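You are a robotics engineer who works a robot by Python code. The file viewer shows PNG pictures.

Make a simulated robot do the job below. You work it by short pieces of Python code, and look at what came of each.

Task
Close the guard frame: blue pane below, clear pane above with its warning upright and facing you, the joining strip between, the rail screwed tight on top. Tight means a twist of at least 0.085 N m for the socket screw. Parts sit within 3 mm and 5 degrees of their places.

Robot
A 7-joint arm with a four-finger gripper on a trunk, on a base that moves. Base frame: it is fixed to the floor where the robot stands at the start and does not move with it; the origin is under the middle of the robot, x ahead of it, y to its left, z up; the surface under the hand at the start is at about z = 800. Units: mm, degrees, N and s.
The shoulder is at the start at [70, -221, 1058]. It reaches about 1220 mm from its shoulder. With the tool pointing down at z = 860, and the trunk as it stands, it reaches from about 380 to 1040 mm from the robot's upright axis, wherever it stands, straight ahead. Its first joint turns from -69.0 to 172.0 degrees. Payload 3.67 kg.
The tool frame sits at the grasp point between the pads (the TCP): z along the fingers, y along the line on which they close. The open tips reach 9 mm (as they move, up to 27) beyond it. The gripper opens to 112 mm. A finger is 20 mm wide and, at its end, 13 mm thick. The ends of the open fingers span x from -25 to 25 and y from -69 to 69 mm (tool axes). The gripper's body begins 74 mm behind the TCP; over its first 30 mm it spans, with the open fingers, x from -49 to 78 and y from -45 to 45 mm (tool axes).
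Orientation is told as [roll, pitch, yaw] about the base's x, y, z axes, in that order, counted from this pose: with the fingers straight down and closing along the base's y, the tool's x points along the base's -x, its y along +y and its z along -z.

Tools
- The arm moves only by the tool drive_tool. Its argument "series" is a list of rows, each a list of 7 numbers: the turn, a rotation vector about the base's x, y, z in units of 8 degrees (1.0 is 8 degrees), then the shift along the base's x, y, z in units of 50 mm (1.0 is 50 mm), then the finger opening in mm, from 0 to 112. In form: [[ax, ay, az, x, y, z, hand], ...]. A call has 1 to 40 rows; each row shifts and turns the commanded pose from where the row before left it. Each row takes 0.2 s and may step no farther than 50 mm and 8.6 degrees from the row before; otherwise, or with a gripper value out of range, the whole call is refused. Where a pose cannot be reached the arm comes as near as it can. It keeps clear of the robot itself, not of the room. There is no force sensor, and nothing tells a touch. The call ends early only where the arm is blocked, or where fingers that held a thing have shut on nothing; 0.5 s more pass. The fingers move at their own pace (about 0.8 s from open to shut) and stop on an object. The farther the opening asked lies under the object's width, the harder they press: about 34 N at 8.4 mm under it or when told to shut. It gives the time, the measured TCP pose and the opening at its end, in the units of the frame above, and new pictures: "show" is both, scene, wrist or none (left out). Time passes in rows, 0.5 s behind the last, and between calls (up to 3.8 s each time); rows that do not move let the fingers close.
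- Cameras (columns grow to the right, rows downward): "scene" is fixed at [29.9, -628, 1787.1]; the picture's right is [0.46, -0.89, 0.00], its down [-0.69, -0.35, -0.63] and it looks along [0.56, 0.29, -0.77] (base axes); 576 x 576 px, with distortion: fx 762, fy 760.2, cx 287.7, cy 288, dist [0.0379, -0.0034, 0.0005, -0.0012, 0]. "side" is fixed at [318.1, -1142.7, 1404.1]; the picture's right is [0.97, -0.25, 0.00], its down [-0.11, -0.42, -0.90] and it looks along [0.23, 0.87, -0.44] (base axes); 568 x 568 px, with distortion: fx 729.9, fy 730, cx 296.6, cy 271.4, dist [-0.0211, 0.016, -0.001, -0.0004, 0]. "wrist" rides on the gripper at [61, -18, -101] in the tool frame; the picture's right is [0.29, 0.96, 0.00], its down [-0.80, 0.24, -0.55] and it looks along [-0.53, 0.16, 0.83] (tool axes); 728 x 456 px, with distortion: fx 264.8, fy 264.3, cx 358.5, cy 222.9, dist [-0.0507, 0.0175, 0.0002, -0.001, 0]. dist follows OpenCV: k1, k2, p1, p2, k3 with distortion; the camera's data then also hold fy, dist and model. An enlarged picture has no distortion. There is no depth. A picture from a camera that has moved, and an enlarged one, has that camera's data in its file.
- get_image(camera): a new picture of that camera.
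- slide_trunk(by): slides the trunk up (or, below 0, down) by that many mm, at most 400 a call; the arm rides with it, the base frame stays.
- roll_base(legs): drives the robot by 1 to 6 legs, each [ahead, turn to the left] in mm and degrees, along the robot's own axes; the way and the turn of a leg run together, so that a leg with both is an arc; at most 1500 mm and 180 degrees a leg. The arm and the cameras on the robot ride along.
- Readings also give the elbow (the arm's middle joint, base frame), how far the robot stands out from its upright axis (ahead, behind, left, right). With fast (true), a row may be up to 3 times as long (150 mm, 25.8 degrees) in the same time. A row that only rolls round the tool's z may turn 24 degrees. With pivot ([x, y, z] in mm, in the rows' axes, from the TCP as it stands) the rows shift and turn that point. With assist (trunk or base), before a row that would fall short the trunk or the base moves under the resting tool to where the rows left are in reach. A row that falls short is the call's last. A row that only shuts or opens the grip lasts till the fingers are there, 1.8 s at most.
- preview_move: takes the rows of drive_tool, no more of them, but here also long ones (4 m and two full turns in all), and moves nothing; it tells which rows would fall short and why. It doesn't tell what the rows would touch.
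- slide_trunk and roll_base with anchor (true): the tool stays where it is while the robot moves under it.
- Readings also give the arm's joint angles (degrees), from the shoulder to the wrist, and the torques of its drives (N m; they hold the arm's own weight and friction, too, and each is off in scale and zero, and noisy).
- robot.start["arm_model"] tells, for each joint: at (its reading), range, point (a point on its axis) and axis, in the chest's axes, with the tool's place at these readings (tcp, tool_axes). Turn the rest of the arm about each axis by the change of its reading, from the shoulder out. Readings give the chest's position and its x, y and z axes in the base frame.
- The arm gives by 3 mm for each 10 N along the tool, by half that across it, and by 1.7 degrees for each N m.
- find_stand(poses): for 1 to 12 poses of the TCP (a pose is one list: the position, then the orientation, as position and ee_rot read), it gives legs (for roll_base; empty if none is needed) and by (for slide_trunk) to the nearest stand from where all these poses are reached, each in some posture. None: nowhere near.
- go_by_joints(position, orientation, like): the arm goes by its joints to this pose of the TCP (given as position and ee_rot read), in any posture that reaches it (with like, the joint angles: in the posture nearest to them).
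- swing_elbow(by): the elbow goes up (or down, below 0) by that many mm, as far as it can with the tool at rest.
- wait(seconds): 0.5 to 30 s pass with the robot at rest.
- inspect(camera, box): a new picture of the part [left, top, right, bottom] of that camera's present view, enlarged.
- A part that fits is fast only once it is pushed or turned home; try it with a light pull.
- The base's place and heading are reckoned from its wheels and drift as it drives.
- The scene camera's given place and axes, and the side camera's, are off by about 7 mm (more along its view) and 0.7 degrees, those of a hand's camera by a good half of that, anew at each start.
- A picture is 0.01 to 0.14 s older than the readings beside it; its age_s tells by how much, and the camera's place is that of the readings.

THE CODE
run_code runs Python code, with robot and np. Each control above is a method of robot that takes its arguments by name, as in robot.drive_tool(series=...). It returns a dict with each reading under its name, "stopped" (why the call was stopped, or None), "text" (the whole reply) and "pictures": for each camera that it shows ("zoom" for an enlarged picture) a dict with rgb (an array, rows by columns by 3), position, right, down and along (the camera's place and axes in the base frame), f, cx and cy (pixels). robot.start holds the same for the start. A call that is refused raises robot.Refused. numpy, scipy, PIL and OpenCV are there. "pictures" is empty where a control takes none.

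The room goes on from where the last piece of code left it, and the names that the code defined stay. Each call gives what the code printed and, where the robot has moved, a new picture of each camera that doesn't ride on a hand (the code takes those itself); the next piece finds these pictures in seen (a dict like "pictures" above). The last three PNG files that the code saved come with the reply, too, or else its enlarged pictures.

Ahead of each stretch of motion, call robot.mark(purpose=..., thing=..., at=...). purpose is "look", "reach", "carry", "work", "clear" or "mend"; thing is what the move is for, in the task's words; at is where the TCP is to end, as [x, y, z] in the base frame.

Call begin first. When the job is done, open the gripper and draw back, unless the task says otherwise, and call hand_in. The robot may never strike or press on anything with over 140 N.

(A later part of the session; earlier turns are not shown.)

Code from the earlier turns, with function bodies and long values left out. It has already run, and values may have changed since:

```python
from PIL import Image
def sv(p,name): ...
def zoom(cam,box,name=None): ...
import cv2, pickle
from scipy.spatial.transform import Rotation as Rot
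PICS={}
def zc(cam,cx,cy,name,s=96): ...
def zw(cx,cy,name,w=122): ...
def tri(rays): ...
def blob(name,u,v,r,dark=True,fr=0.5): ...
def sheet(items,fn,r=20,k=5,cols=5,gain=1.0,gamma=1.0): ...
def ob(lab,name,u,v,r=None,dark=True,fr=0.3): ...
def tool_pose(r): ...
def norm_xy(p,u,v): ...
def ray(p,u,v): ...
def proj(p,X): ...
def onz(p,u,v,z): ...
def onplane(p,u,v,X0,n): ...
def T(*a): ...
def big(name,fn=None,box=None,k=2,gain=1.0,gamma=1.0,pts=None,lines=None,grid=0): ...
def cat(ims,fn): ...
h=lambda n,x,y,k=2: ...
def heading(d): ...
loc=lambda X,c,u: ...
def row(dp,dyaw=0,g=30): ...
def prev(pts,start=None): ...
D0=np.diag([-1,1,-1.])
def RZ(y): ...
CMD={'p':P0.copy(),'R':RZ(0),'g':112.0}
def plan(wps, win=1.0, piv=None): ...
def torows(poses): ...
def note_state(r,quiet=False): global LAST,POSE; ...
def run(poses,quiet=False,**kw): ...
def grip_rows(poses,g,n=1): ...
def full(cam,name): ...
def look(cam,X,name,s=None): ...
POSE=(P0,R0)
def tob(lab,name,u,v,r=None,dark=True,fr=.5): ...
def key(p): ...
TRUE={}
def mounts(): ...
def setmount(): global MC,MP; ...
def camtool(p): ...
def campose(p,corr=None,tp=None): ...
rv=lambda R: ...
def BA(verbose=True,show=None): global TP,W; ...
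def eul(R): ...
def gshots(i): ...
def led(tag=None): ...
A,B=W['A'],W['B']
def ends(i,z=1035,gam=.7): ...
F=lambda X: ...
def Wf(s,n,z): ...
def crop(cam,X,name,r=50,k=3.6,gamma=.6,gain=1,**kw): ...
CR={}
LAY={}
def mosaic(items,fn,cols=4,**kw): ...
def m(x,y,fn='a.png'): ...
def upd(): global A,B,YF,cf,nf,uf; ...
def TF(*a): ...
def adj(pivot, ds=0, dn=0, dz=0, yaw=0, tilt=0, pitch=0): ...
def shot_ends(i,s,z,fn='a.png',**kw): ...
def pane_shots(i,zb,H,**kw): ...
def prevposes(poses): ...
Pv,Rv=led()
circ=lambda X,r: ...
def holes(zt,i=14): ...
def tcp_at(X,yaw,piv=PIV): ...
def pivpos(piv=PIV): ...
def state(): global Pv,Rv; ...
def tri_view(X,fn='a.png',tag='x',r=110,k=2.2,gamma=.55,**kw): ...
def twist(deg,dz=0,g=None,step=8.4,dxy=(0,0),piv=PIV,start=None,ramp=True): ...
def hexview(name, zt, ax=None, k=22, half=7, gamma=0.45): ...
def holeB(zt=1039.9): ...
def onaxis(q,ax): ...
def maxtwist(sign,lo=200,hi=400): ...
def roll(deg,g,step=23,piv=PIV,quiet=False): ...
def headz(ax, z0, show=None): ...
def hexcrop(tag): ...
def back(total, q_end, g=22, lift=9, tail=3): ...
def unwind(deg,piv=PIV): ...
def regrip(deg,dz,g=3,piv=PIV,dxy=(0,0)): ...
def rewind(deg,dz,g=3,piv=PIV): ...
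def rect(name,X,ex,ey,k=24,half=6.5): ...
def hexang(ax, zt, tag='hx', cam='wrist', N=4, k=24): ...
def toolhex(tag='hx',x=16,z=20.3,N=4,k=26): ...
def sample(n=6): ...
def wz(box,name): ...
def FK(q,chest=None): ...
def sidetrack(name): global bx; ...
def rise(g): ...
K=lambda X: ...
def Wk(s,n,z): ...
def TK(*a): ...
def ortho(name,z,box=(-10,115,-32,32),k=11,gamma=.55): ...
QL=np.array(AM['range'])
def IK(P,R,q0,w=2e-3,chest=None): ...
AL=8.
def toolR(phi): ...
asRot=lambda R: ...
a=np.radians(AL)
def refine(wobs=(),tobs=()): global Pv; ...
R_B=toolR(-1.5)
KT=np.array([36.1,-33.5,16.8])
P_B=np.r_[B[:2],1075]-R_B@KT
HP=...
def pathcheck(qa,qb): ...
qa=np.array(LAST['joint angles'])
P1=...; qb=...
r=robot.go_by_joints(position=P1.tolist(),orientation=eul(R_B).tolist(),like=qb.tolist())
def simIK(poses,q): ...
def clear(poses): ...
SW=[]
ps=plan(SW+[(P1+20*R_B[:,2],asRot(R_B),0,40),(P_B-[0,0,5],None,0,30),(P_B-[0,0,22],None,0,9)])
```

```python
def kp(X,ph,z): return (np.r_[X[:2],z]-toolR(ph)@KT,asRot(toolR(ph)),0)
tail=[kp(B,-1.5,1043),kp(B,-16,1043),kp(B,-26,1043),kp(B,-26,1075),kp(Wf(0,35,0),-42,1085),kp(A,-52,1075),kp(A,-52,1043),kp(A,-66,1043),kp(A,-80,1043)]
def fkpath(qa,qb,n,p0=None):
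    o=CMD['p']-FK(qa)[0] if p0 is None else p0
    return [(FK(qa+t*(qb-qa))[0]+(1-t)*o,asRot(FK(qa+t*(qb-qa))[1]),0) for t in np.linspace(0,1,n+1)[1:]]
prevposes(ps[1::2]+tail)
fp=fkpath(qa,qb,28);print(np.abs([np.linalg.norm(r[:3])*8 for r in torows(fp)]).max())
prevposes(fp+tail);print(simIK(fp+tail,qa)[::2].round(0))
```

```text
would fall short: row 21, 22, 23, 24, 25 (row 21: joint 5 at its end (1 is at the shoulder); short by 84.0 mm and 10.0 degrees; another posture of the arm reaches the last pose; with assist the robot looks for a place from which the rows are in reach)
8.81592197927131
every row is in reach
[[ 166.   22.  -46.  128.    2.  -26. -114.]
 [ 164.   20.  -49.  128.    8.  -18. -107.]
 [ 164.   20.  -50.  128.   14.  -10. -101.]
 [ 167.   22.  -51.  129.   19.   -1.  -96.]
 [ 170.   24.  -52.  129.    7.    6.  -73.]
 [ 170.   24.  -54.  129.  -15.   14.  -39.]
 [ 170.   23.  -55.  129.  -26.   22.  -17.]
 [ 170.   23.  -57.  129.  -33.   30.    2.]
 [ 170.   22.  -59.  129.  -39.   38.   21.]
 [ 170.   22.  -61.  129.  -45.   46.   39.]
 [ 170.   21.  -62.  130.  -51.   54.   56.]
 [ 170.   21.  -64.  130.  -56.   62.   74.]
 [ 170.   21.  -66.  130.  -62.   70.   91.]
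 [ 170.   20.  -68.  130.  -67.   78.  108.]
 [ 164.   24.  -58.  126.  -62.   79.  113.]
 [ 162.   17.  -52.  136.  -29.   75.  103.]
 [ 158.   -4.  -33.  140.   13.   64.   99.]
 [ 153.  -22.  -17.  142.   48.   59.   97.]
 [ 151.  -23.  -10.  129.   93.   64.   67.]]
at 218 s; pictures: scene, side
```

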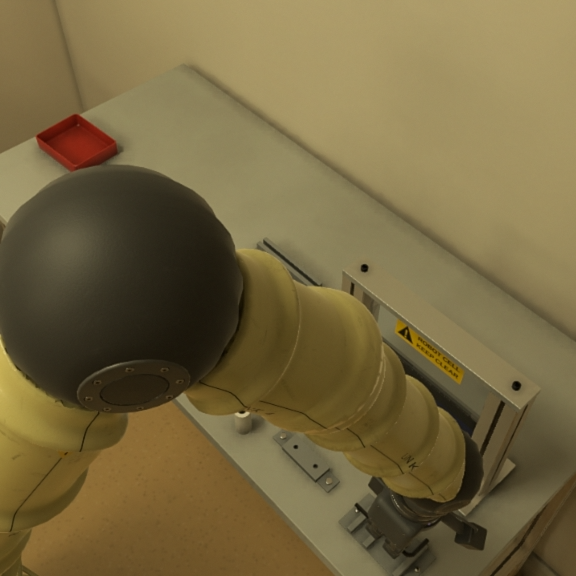

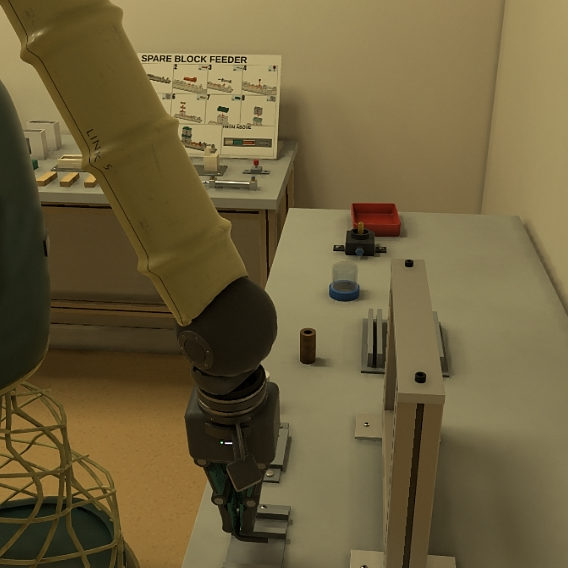

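```python
fp=fkpath(qa,qb,30)
r=robot.preview_move(series=torows(fp+tail));print(r['text']);assert 'every row' in r['text']
def plan_from(start,wps,**kw):
    old=dict(CMD);CMD.update(p=start[0],R=start[1],g=start[2])
    try: return plan(wps,**kw)
    finally: CMD.update(old)
KEY_UP=(CMD['p'].copy(),CMD['R'],0);q_key=qa.copy()
ps=fp+plan_from(fp[-1],[(P_B-[0,0,3],None,0,30),(P_B-[0,0,18],None,0,9)]);print(len(ps));clear(ps)
run(ps);state();print(LAST['elbow'])
a=np.radians(AL)
def keylines(P,R):
    c=KT*[1,0,1];return [[P+R@KT,P+R@c,P+R@(c+92*np.array([-np.cos(np.radians(AL)),0,np.sin(np.radians(AL))]))]]
print(F(Pv+Rv@KT))
look('scene',np.r_[B[:2],1065],'sck');look('side',np.r_[B[:2],1065],'sdk');cat([big(n,k=1.3,gamma=.7,lines=keylines(Pv,Rv)) for n in('sck','sdk')],'b.png')
wz([300,70,460,170],'kh1');look('wrist',np.r_[B[:2],1055],'wk');cat([big('wk',k=1,gamma=.6,lines=keylines(Pv,Rv)+[circ(np.r_[B[:2],1045.95],5)]),big('kh1',k=1,gamma=.6,grid=50)],'a.png')
```

```text
every row is in reach
36
clearance [95.0, 87.0, 79.0, 72.0, 69.0, 63.0, 59.0, 61.0, 69.0, 79.0, 81.0, 77.0, 76.0, 76.0, 78.0, 81.0, 87.0, 95.0, 103.0, 96.0, 89.0, 81.0, 73.0, 64.0, 58.0, 56.0, 55.0, 51.0, 55.0, 68.0, 58.0, 38.0, 28.0, 23.0, 15.0, 11.0] lowest 848.2375876144397
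t 225.4 pos [540.3, -684.3, 1088.7] err [-0.7   0.75 -1.8 ] rot [90.0, 0.3, -91.5] cmd [ 90.   -0.  -91.5] grip 6.5 
  q [153.7, 17.3, -62.1, 125.8, -57.4, 89.3, 120.9] tq [22.68, -21.9, -4.35, -9.67, 0.8, 1.87, 0.44] chest [-0.8, -0.9, 1057.2]
visual TCP [ 540.24 -685.35 1089.34] no view cam [ 540.24 -685.35 1089.34] [ 90.03   0.39 -91.44] vis-cmd [-0.76 -0.3  -1.16]
[299.1, -406.4, 1488.6]
[-120.26   -0.69 1056.07]
at 225 s; pictures: scene, side, b.png, a.png
```

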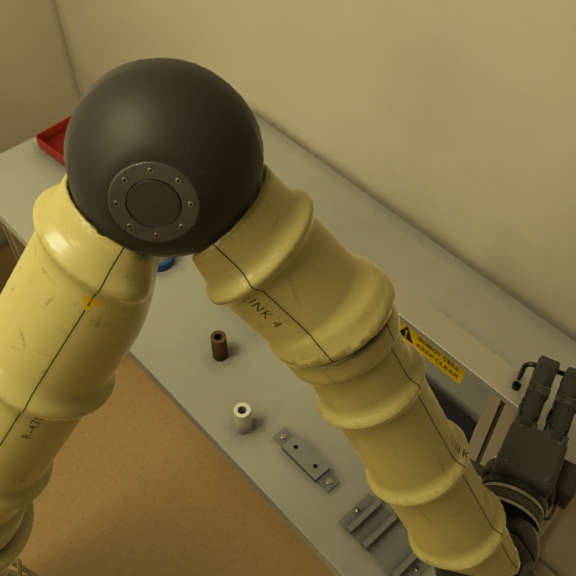

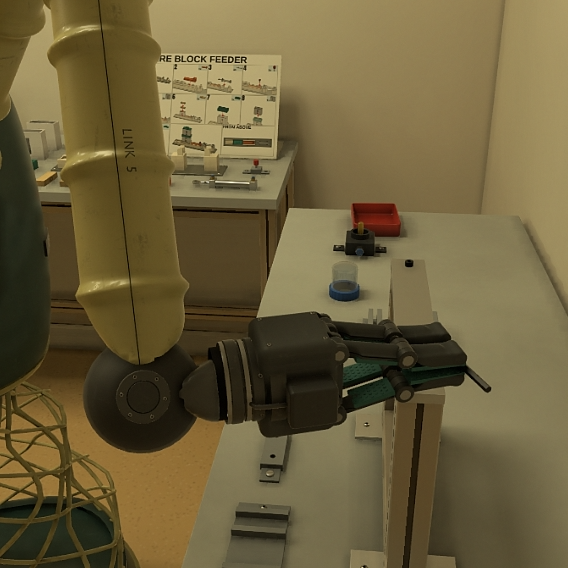

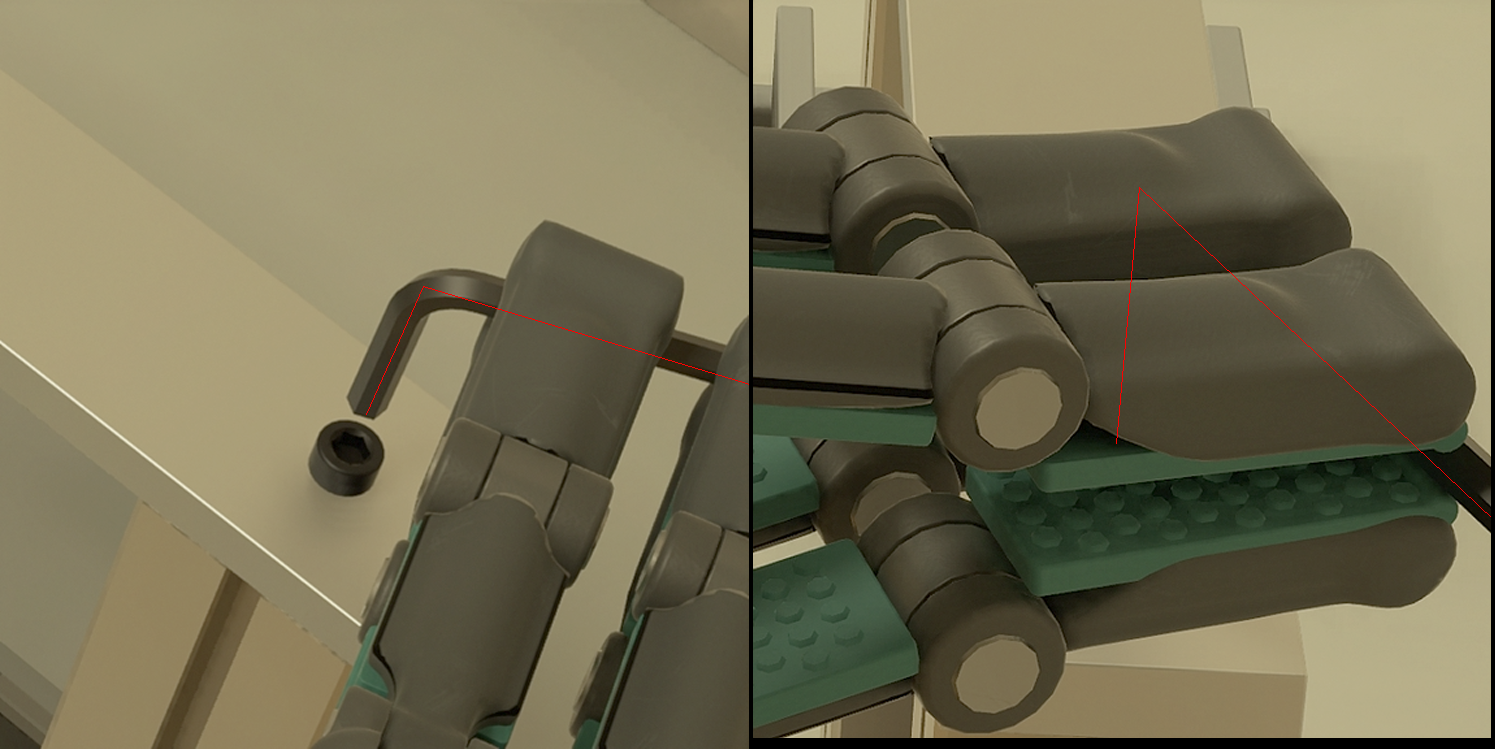

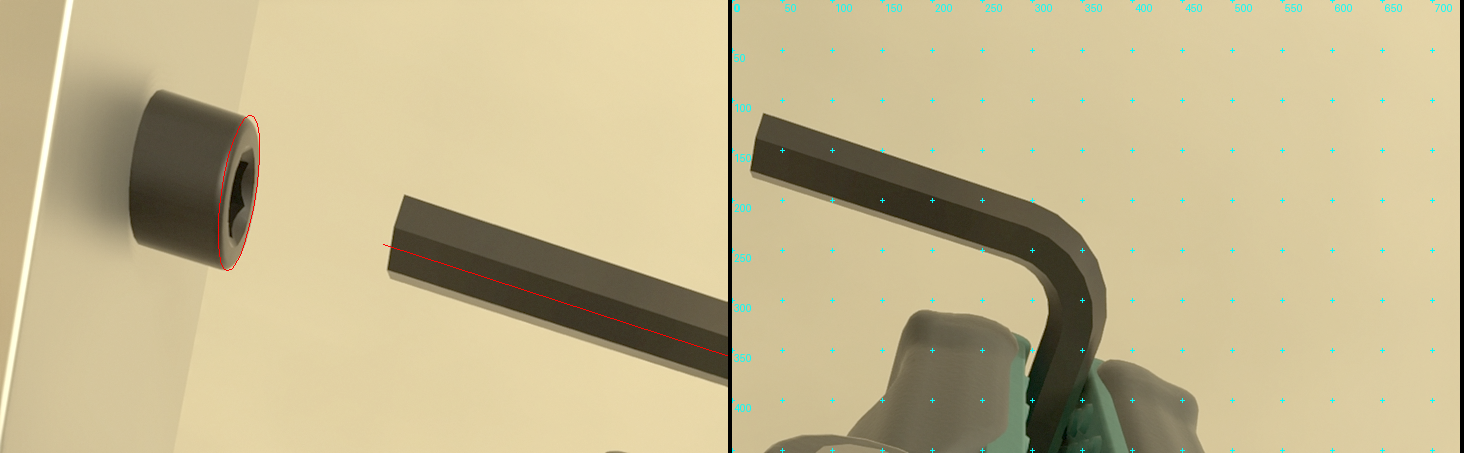

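```python
def keyshots(X,z):
    look('wrist',np.r_[X[:2],z],'wk');look('scene',np.r_[X[:2],z],'sck')
    u,v=proj('wk',np.r_[X[:2],z]).astype(int);u=np.clip(u,140,588);v=np.clip(v,140,313);i1=big('wk',box=(u-140,v-140,u+140,v+140),k=2.5,gamma=.55);CR['wk']=(u-140,v-140,2.5)
    u,v=proj('sck',np.r_[X[:2],z]).astype(int);i2=big('sck',box=(u-70,v-70,u+70,v+70),k=5,gamma=.55);CR['sck']=(u-70,v-70,5)
    cat([i1,i2],'a.png');LAY['a.png']=(704,2,['wk','sck'])
keyshots(B,1051)
HX=[];hexang(B,1045.95,cam='scene',N=8);cat(HX,'c.png')
kl=keylines(Pv,Rv)[0];mosaic([('side',kl[2],'ke'),('scene',Pv+Rv@[0,0,22],'km'),('scene',kl[1],'kb')],'b.png',r=80,k=2.5,lines=[kl])
```

```text
hex 36.0 r 2.5 off -0.12 -0.06 rel to hand 7.5
at 225 s; pictures: a.png, c.png, b.png
```

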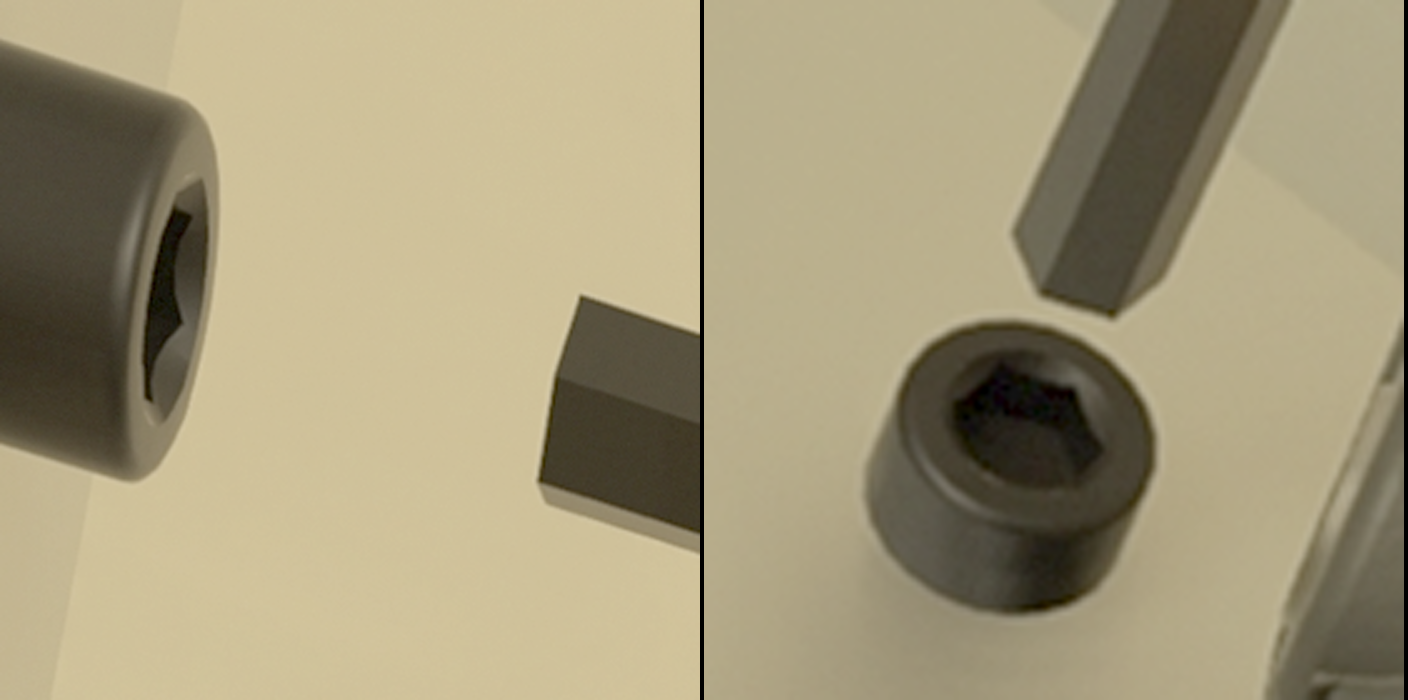

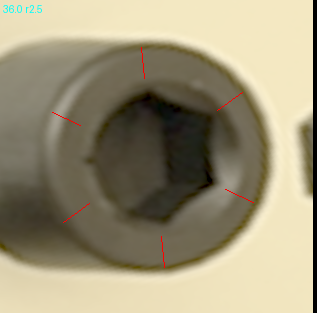

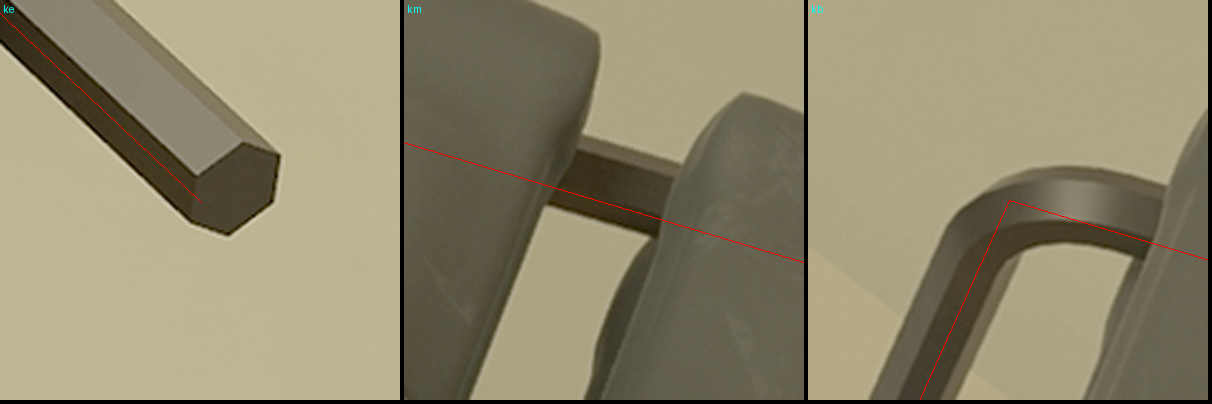

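```python
def fixP(X,q):
    global Pv
    o,d=ray(*q);e=(X-o)-d*((X-o)@d);Pv=Pv+e;TRUE[tuple(POSE[0])]=(Pv,Rv)
HBt=np.r_[B[:2],1045.95];print('head by scene',onz(*m(1029,421),1045.95)-HBt)
fixP(HBt,m(175,299))
tipw,e=T(m(564,399),m(1090,253));print('tip',tipw-HBt,e);KT=Rv.T@(tipw-Pv);print('KT',KT)
c1_,c2_=onz(*m(1011,233),tipw[2]),onz(*m(1168,274),tipw[2]);print('key corner dir',heading(c1_-c2_)%60,np.linalg.norm(c1_-c2_))
ke=onz(*m(236,188,'b.png'),tipw[2]+33.3-.6);print('long leg',heading(ke-tipw),heading(ke-tipw)%60,np.linalg.norm((ke-tipw)[:2]))
print('upper short leg',onz(*m(1207,0),tipw[2]+14)-tipw, onplane(*m(1207,0),tipw,Rv[:,0])-tipw)
```

```text
head by scene [0.2  0.03 0.  ]
tip [ 0.87  0.4  10.63] [0.0, 0.0]
KT [ 36.55 -32.85  18.44]
key corner dir 39.24748353347235 5.8567934618342745
long leg -83.25703680870912 36.74296319129088 92.45342838407315
upper short leg [ 2.65 -0.33 14.  ] [-8.    0.03 28.33]
at 225 s; pictures: none, as the robot has not moved
```

```python
run(plan([(CMD['p']+[-.6,-.3,-8.4],None,0,4)]));state();keyshots(B,1049)
```

```text
t 226.4 pos [540.1, -685.1, 1080.3] err [-0.3   0.25 -1.8 ] rot [90.0, 0.2, -91.4] cmd [ 90.   -0.  -91.5] grip 6.5 
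  q [153.3, 18.1, -61.7, 125.9, -57.2, 89.7, 120.0] tq [23.75, -22.3, -4.51, -8.98, 0.62, 2.0, 0.62] chest [-0.7, -0.9, 1057.2]
visual TCP [ 539.91 -685.33 1081.5 ] no view cam [ 539.91 -685.33 1081.5 ] [ 90.04   0.36 -91.38] vis-cmd [-0.5   0.02 -0.6 ]
at 226 s; pictures: scene, side, a.png
```

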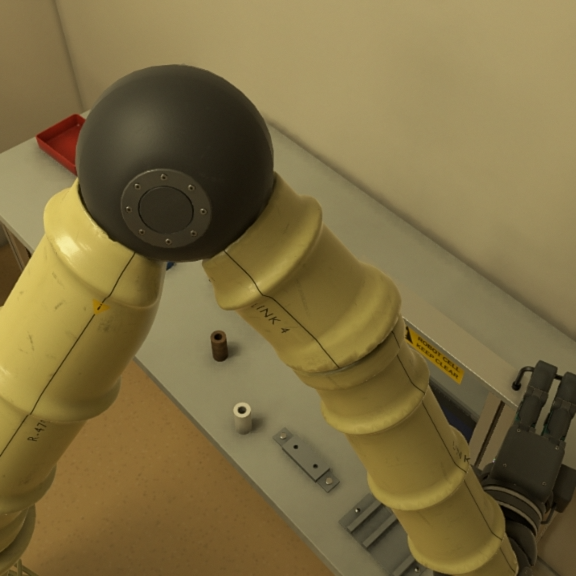

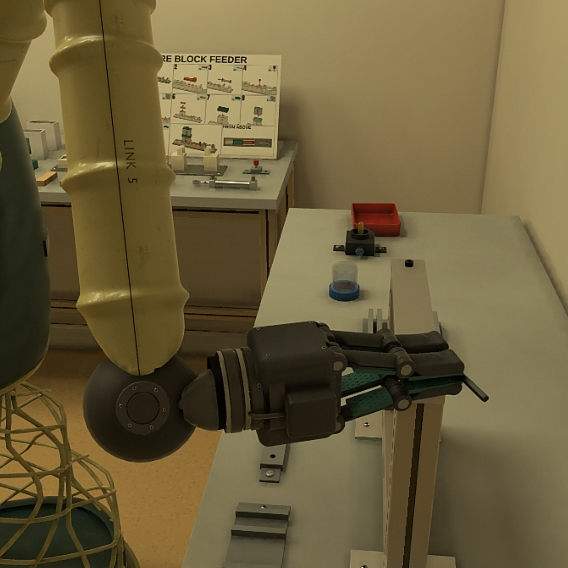

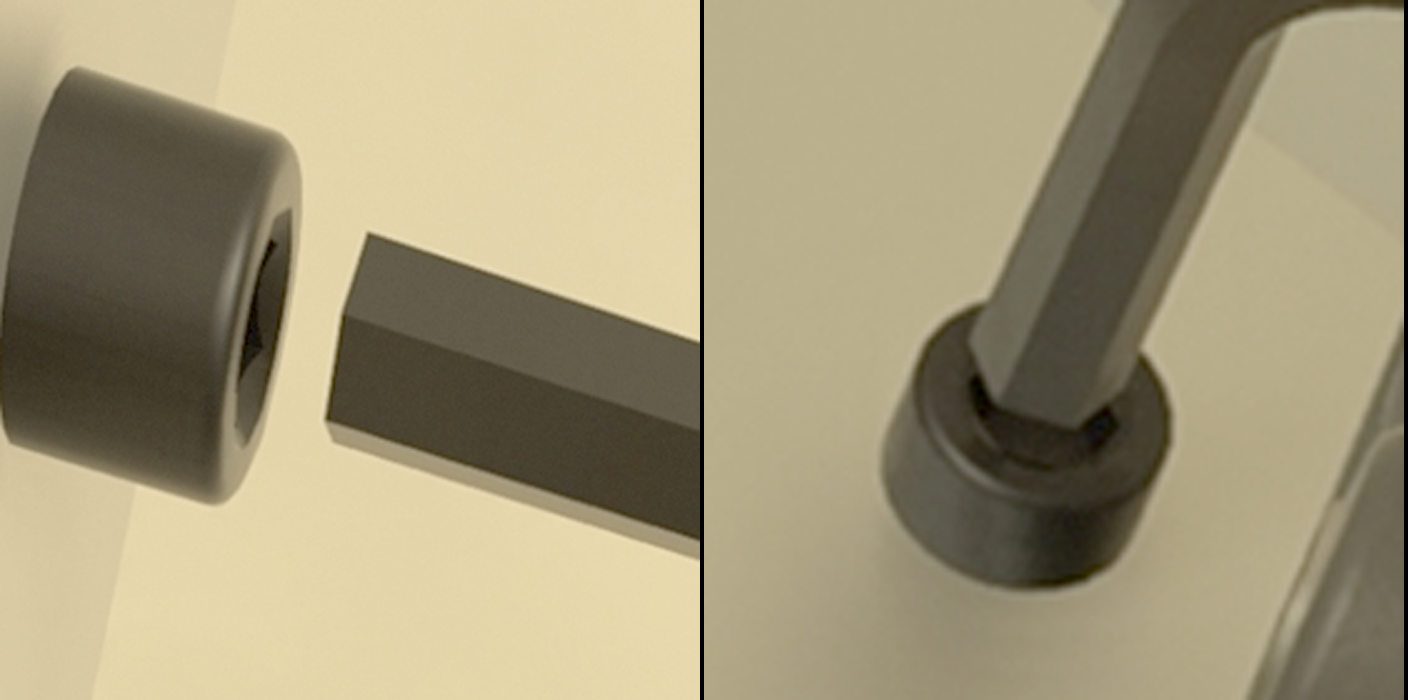

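```python
HBt=onz(*m(1045,396.5),1045.95);print(HBt[:2]-B[:2])
fixP(HBt,m(265,326));tipw,e=T(m(351,336.5),m(1046.5,364));print('tip',tipw-HBt,e,Rv.T@(tipw-Pv))
```

```text
[0.19 0.01]
tip [-0.26  0.46  2.38] [0.03, 0.03] [ 36.61 -32.78  17.95]
at 226 s; pictures: none, as the robot has not moved
```

```python
def match(ref,uv,name,half,search=60):
    # where the patch of picture ref around uv lies in picture name (same camera and zoom)
    p=PICS[name];g0=ref['rgb'].astype(np.float32).mean(2);g=p['rgb'].astype(np.float32).mean(2)
    s=p['f']/ref['f'];M=np.float32([[s,0,p['cx']-s*ref['cx']],[0,s,p['cy']-s*ref['cy']]])
    g=cv2.warpAffine(g,M,g.shape[::-1],flags=cv2.INTER_CUBIC|cv2.WARP_INVERSE_MAP,borderMode=cv2.BORDER_REPLICATE)
    u,v=int(uv[0]),int(uv[1]);hx,hy=half;tm=g0[v-hy:v+hy+1,u-hx:u+hx+1];r=cv2.matchTemplate(g,tm,cv2.TM_CCOEFF_NORMED)
    y,x=np.unravel_index(r.argmax(),r.shape);f=lambda a,b,c:.5*(a-c)/(a-2*b+c)
    d=np.array([x+f(*r[y,x-1:x+2])-(u-hx),y+f(*r[y-1:y+2,x])-(v-hy)]);return (lambda q:(name,*(M@np.r_[np.array(q[1:])+d,1]))),r.max()
REF=dict(w=PICS['wk'],s=PICS['sck'],wp=m(90,270)[1:],sp=m(1190,40)[1:],head=m(265,326),tipw=m(351,336.5),tips=m(1046.5,364),H=HBt,X=B)
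def keyoff():
    state();keyshots(REF['X'],1049)
    fw,c1=match(REF['w'],REF['wp'],'wk',(45,95));fs,c2=match(REF['s'],REF['sp'],'sck',(32,32))
    p,r=PICS['wk'],REF['w'];s=p['f']/r['f'];tw=('wk',p['cx']+s*(REF['tipw'][1]-r['cx']),p['cy']+s*(REF['tipw'][2]-r['cy']))
    fixP(REF['H'],fw(REF['head']));X,e=T(tw,fs(REF['tips']));print('tip offset',X-REF['H'],e,round(c1,2),round(c2,2));return X-REF['H']
run([(CMD['p']+[.12,-.33,-1.6],CMD['R'],0)],quiet=True);o=keyoff()
```

```text
visual TCP [ 540.98 -687.27 1079.12] no view cam [ 540.98 -687.27 1079.12] [ 90.03   0.33 -91.4 ] vis-cmd [ 0.46 -1.59 -1.38]
tip offset [-0.31 -0.16  0.52] [0.09, 0.09] 1.0 1.0
at 227 s; pictures: scene, side, a.png
```

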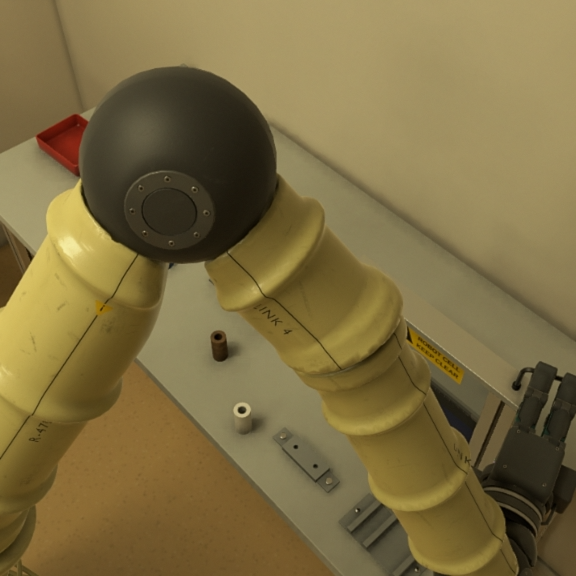

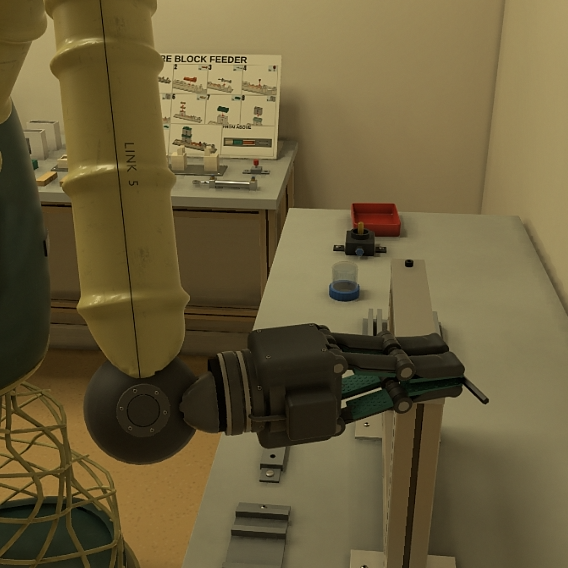

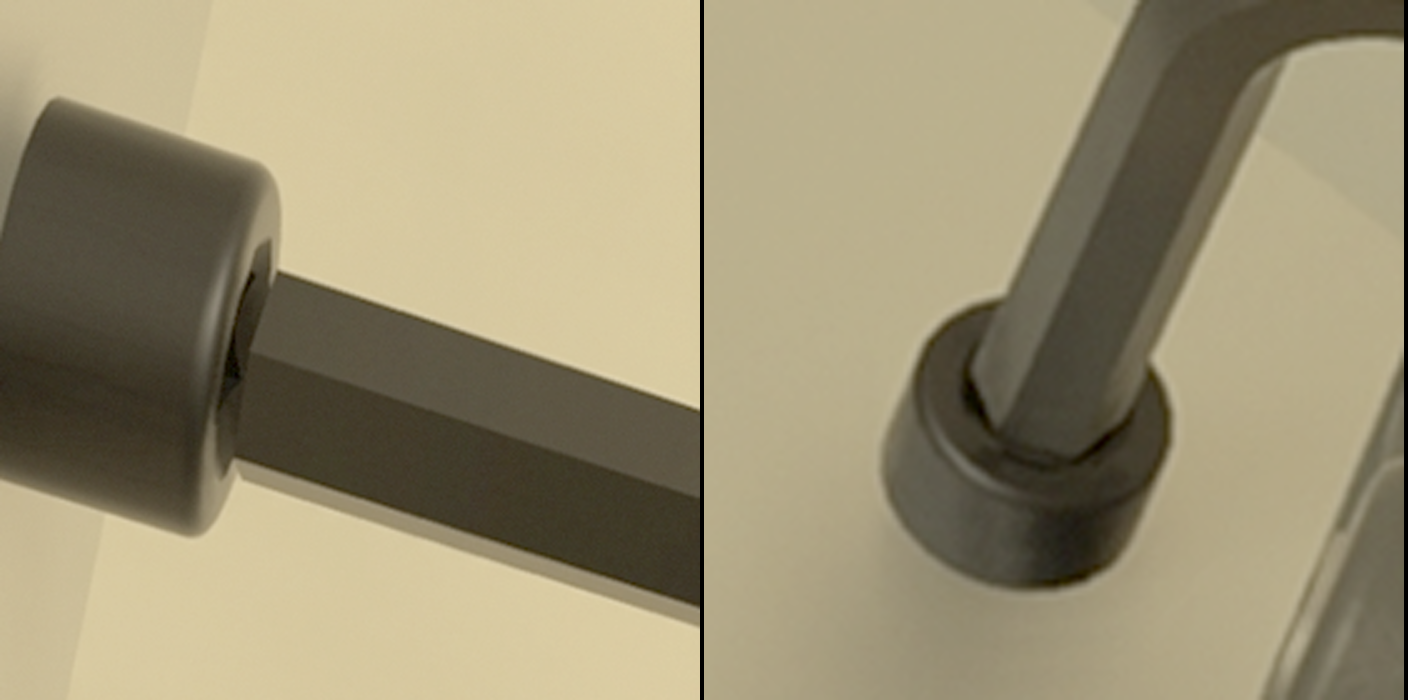

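```python
tq_free=np.array(LAST['joint torques']);p=CMD['p']+[.15,.05,0]
run([(p-[0,0,1.2],CMD['R'],0),(p-[0,0,2.4],CMD['R'],0)]);o=keyoff()
if o[2]<-1.3:
    run([(CMD['p']+[0,0,-3.5-o[2]],CMD['R'],0)]);o=keyoff()
```

```text
t 227.6 pos [541.2, -686.1, 1077.5] err [ 0.53 -0.47 -0.6 ] rot [90.0, 0.4, -91.4] cmd [ 90.   -0.  -91.5] grip 6.5 
  q [153.1, 18.5, -61.6, 125.8, -57.2, 89.8, 119.8] tq [24.08, -23.5, -4.96, -9.47, 0.7, 1.61, 0.51] chest [-0.7, -0.8, 1057.2]
visual TCP [ 541.19 -685.73 1077.61] no view cam [ 541.19 -685.73 1077.61] [ 90.13   0.39 -91.37] vis-cmd [ 0.51 -0.1  -0.49]
tip offset [-0.31 -0.32 -1.11] [0.03, 0.03] 1.0 0.99
at 228 s; pictures: scene, side, a.png
```

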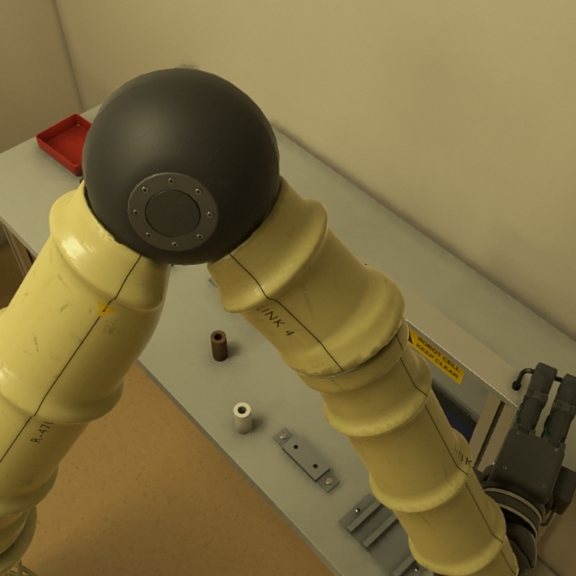

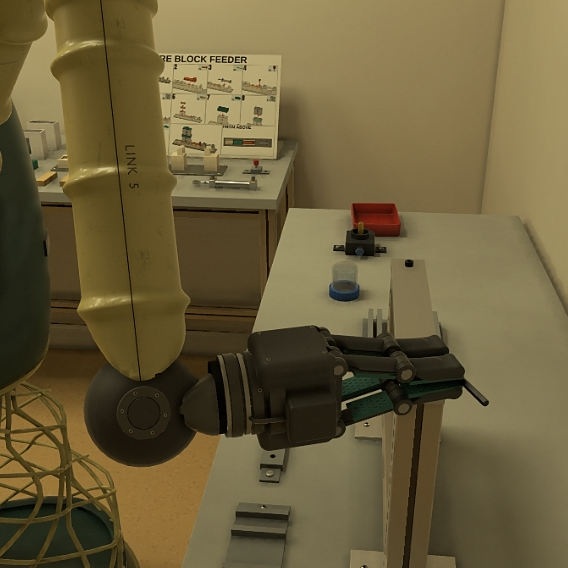

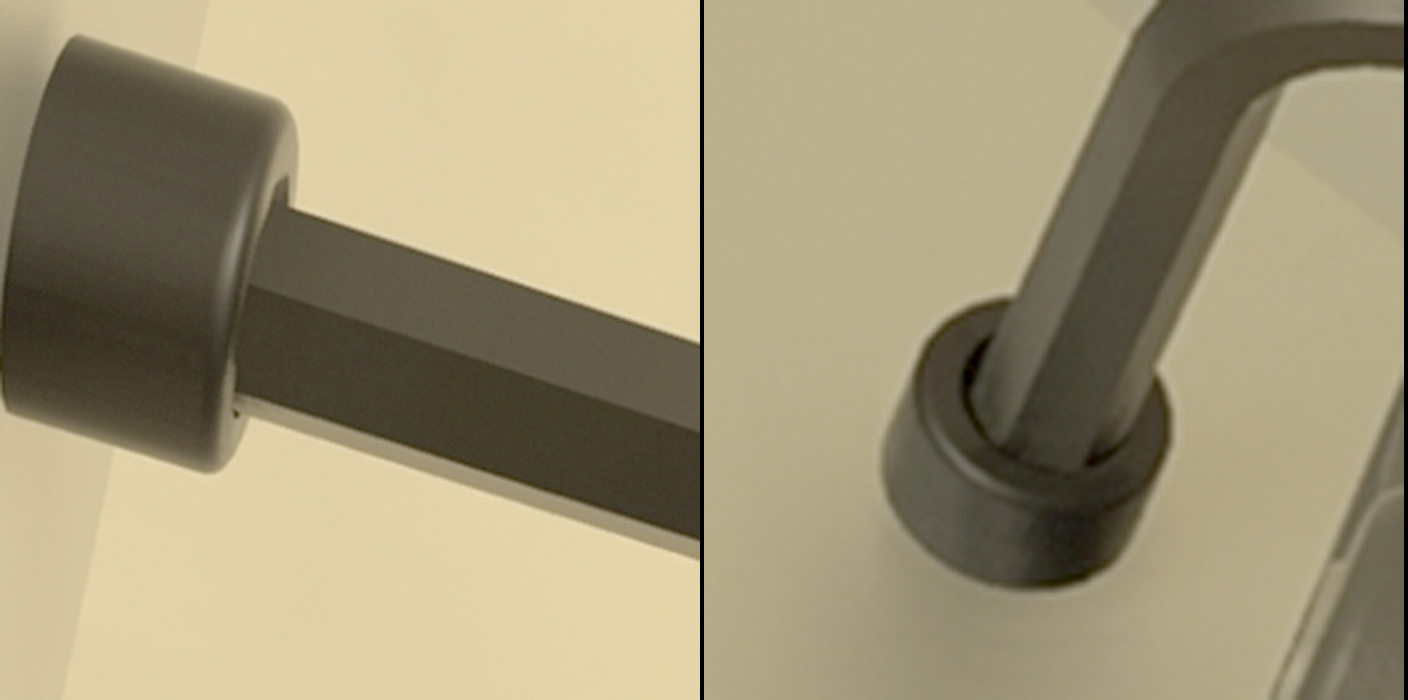

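```python
p=CMD['p']+[.2,.25,0]
run([(p-[0,0,.9],CMD['R'],0),(p-[0,0,2.2],CMD['R'],0)]);o=keyoff();print(np.array(LAST['joint torques'])-tq_free)
```

```text
t 228.3 pos [540.6, -685.3, 1075.7] err [-0.27  0.08 -0.2 ] rot [89.9, 0.3, -91.5] cmd [ 90.   -0.  -91.5] grip 6.5 
  q [153.0, 18.6, -61.4, 125.9, -57.1, 89.9, 119.4] tq [24.14, -23.26, -5.42, -8.0, 0.46, 1.85, 0.6] chest [-0.7, -0.9, 1057.2]
visual TCP [ 540.44 -685.61 1075.87] no view cam [ 540.44 -685.61 1075.87] [ 90.13   0.26 -91.5 ] vis-cmd [-0.43 -0.23 -0.03]
tip offset [ 0.01  0.06 -3.84] [0.04, 0.04] 0.99 0.99
[ 1.32  0.34 -0.23  1.04 -0.25 -0.01  0.16]
at 228 s; pictures: scene, side, a.png
```

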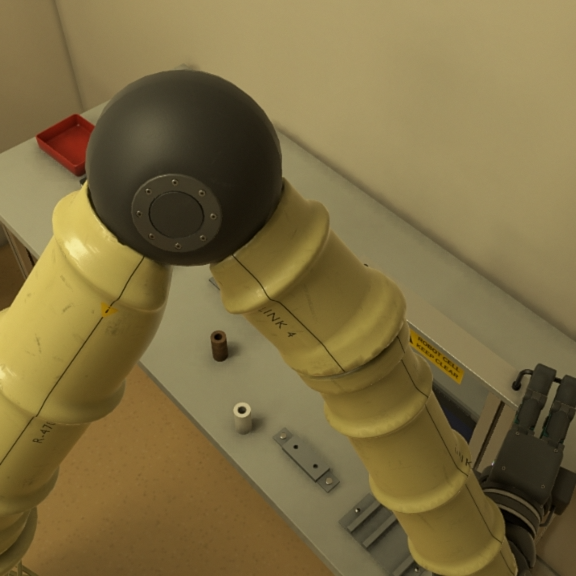

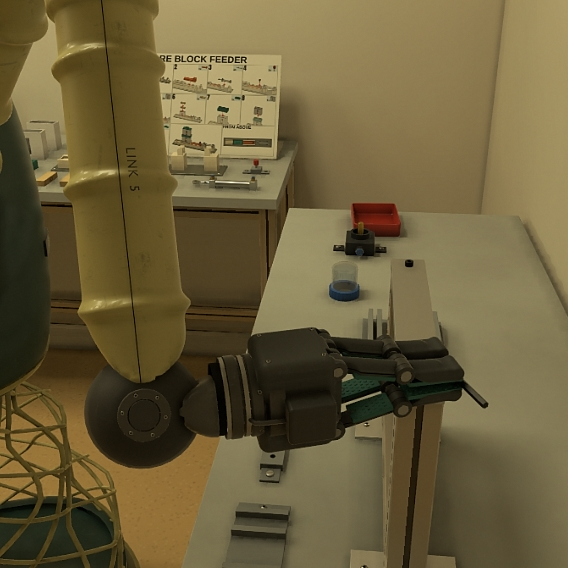

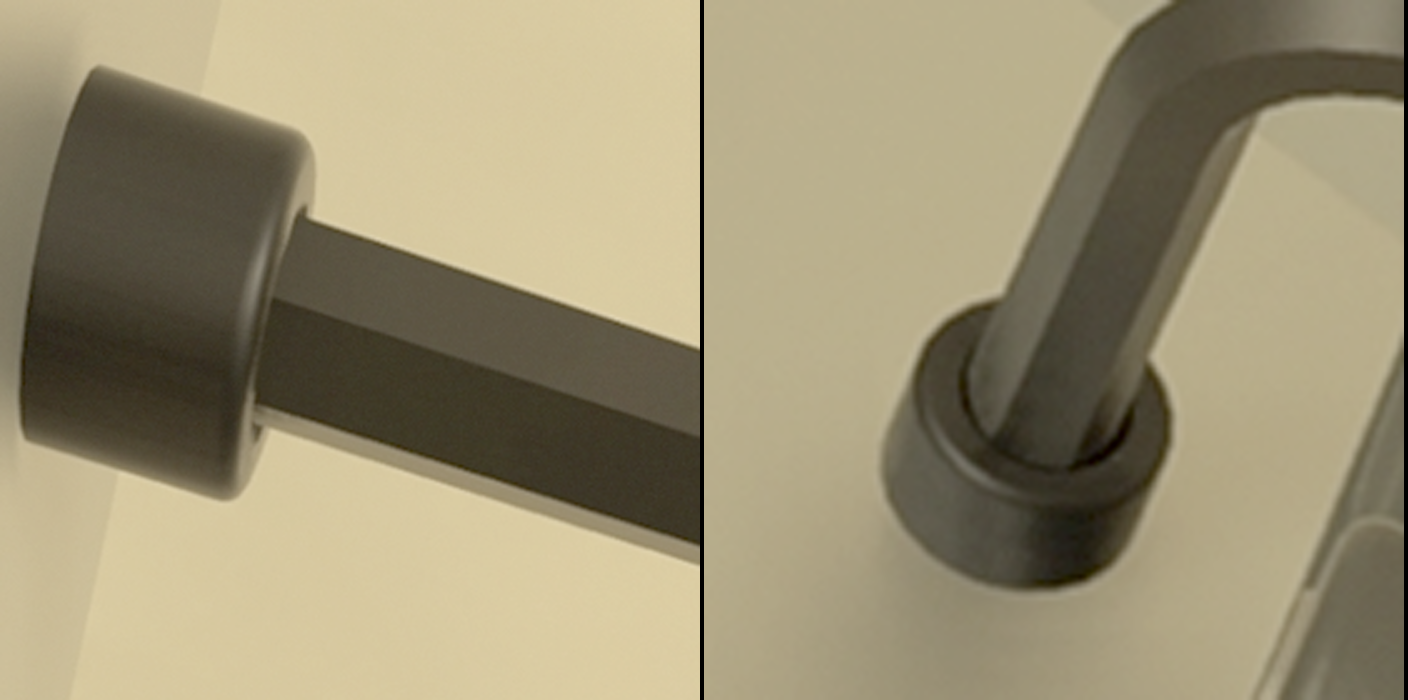

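```python
KT=np.array([36.6,-32.8,18.0]);KP=KT*[1,0,1]
def keyend():
    e=keylines(Pv,Rv)[0][2];return e
def kstate(X,tag):
    state();e=keyend();wz([300,70,460,170],'kh_'+tag)
    hand=Rot.from_matrix([Rv]).as_matrix()[0];kl=[np.r_[X[:2],e[2]],np.r_[X[:2],e[2]]+92.4*Rv@[-np.cos(np.radians(8.2)),0,np.sin(np.radians(8.2))]]
    KS.append(crop('side',kl[1],'ke'+tag,r=50,k=3.5,pts=[kl[1]]));KH.append(big('kh_'+tag,box=(0,50,450,450),k=.78,gamma=.6))
    print('   lag',round(eul(Rv)[2]-CMD['R'].as_euler('xyz',degrees=True)[2],2))
def kshow():
    cat(KS[-4:],'t1.png');cat(KH[-4:],'t2.png');a_,b_=Image.open('t1.png'),Image.open('t2.png');im=Image.new('RGB',(max(a_.width,b_.width),a_.height+b_.height));im.paste(a_,(0,0));im.paste(b_,(0,a_.height));import os;os.remove('t1.png');os.remove('t2.png');im.save('b.png')
KS=[];KH=[];kstate(B,'0')
robot.mark(purpose='work',thing='second socket screw, with the hex key',at=kp(B,-25,1042.2)[0].tolist())
for i in(1,2):
    run(twist(-5,piv=KP,step=2.5));kstate(B,str(i))
kshow();keyshots(B,1049)
```

```text
visual TCP [ 540.44 -685.61 1075.87] no view cam [ 540.44 -685.61 1075.87] [ 90.13   0.26 -91.5 ] vis-cmd [-0.43 -0.23 -0.03]
   lag 0.0
t 229.1 pos [537.1, -683.8, 1075.5] err [-0.7  -0.21 -0.4 ] rot [89.8, 0.1, -96.5] cmd [ 90.   -0.  -96.5] grip 6.5 
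  q [152.7, 16.9, -60.9, 128.4, -51.6, 88.1, 118.4] tq [22.5, -21.55, -3.66, -7.95, 0.07, 1.41, 0.51] chest [-0.7, -0.3, 1058.5]
visual TCP [ 538.22 -684.03 1074.72] no view cam [ 538.22 -684.03 1074.72] [ 89.83   0.09 -96.48] vis-cmd [ 0.42 -0.44 -1.18]
   lag 0.01
t 229.7 pos [534.6, -681.2, 1075.7] err [-0.29  0.34 -0.2 ] rot [90.4, 0.1, -101.0] cmd [  90.    -0.  -101.5] grip 6.5 
  q [153.1, 15.8, -59.8, 130.6, -46.4, 86.6, 116.9] tq [22.85, -19.43, -4.6, -6.37, -0.09, 1.44, 0.6] chest [-0.4, -0.6, 1058.5]
visual TCP [ 535.34 -681.76 1075.49] no view cam [ 535.34 -681.76 1075.49] [  90.38    0.09 -101.02] vis-cmd [ 0.45 -0.22 -0.41]
   lag 0.49
at 230 s; pictures: scene, side, b.png, a.png
```

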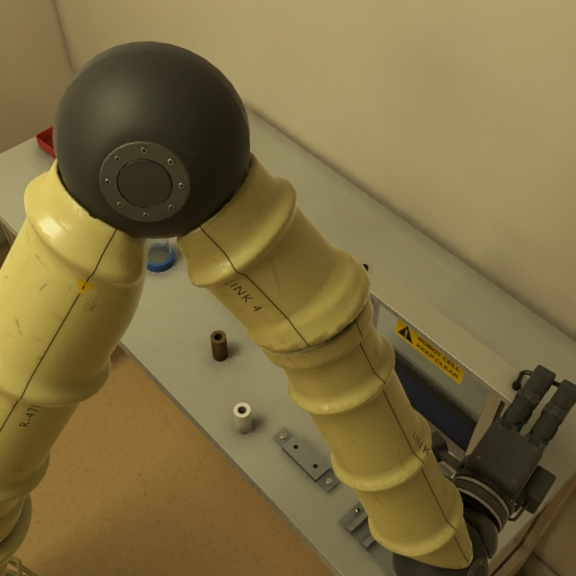

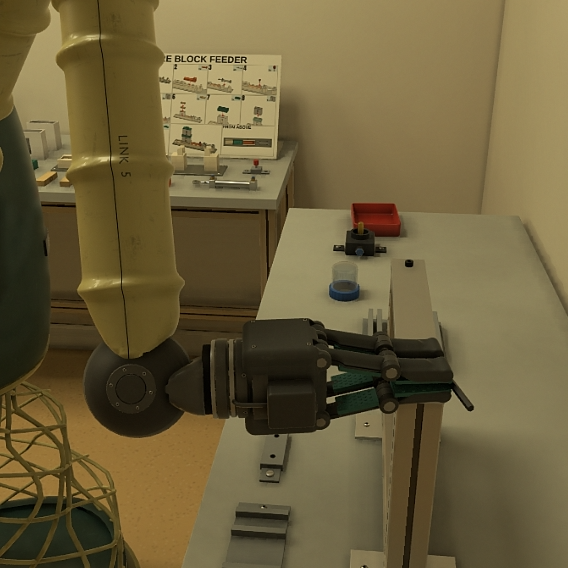

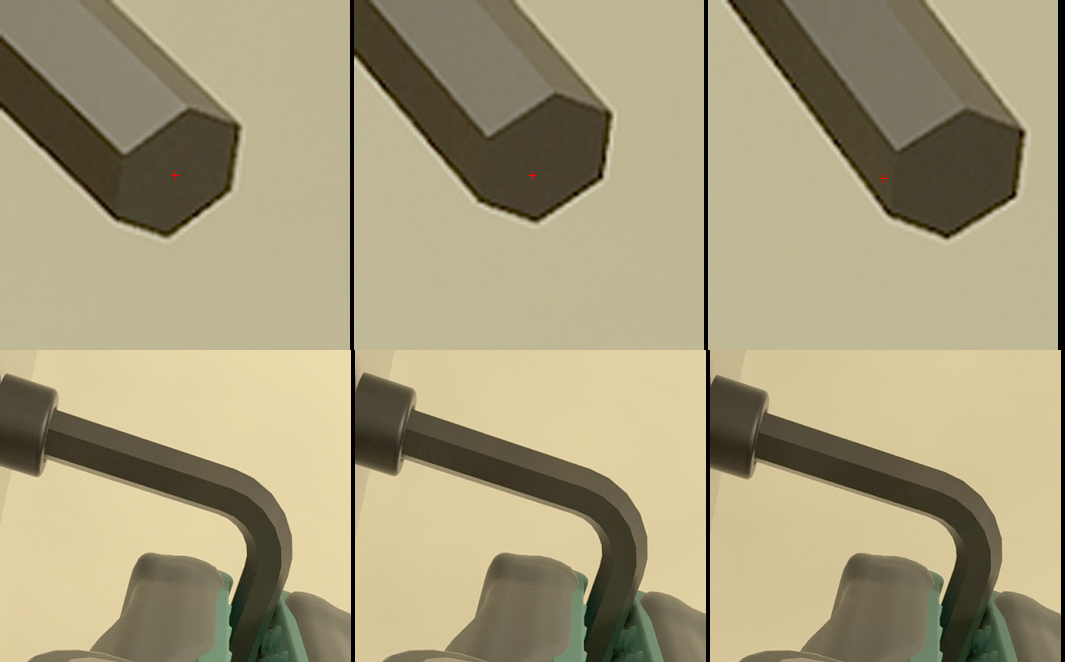

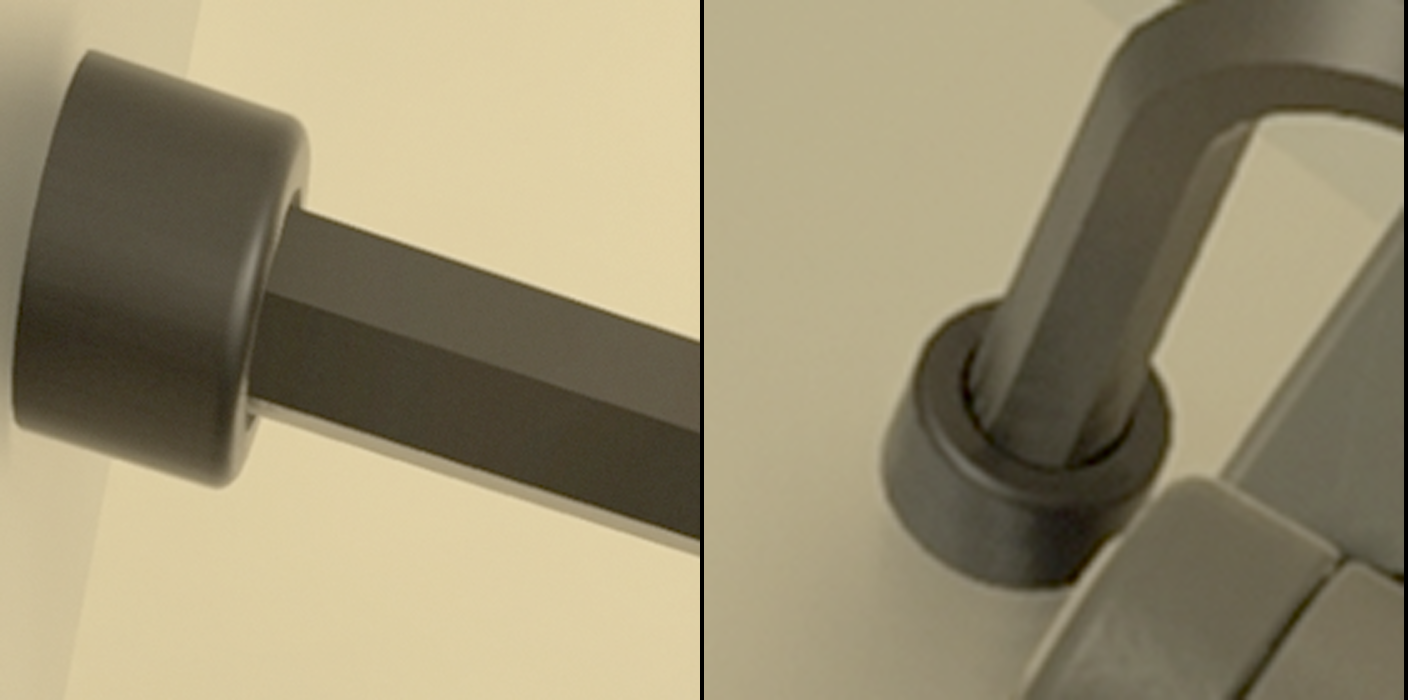

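```python
robot.mark(purpose='clear',thing='second socket screw',at=(CMD['p']+[0,0,14]).tolist())
ps=twist(1.5,piv=KP);p,R,_=ps[-1]
run(ps+[(p+[0,0,2.5],R,0),(p+[0,0,7],R,0),(p+[0,0,16],R,0)]);kstate(B,'3');kshow();keyshots(B,1052)
HX=[];hexang(B,1045.95,cam='scene',N=8);cat([i.resize((626,626)) for i in HX],'c.png')
```

```text
t 231.0 pos [534.8, -683.1, 1089.9] err [-0.94 -0.92 -2.  ] rot [89.8, 0.2, -99.8] cmd [  90.   -0. -100.] grip 6.5 
  q [154.3, 14.6, -60.9, 130.0, -48.7, 85.5, 119.0] tq [22.85, -21.14, -3.44, -9.07, 0.82, 1.75, 0.56] chest [-0.3, -0.8, 1058.5]
visual TCP [ 536.41 -682.12 1090.98] no view cam [ 536.41 -682.12 1090.98] [ 89.84   0.24 -99.77] vis-cmd [ 0.66  0.06 -0.92]
   lag 0.21
hex 35.5 r 2.5 off -0.12 -0.06 rel to hand 15.3
at 231 s; pictures: scene, side, b.png, a.png, c.png
```

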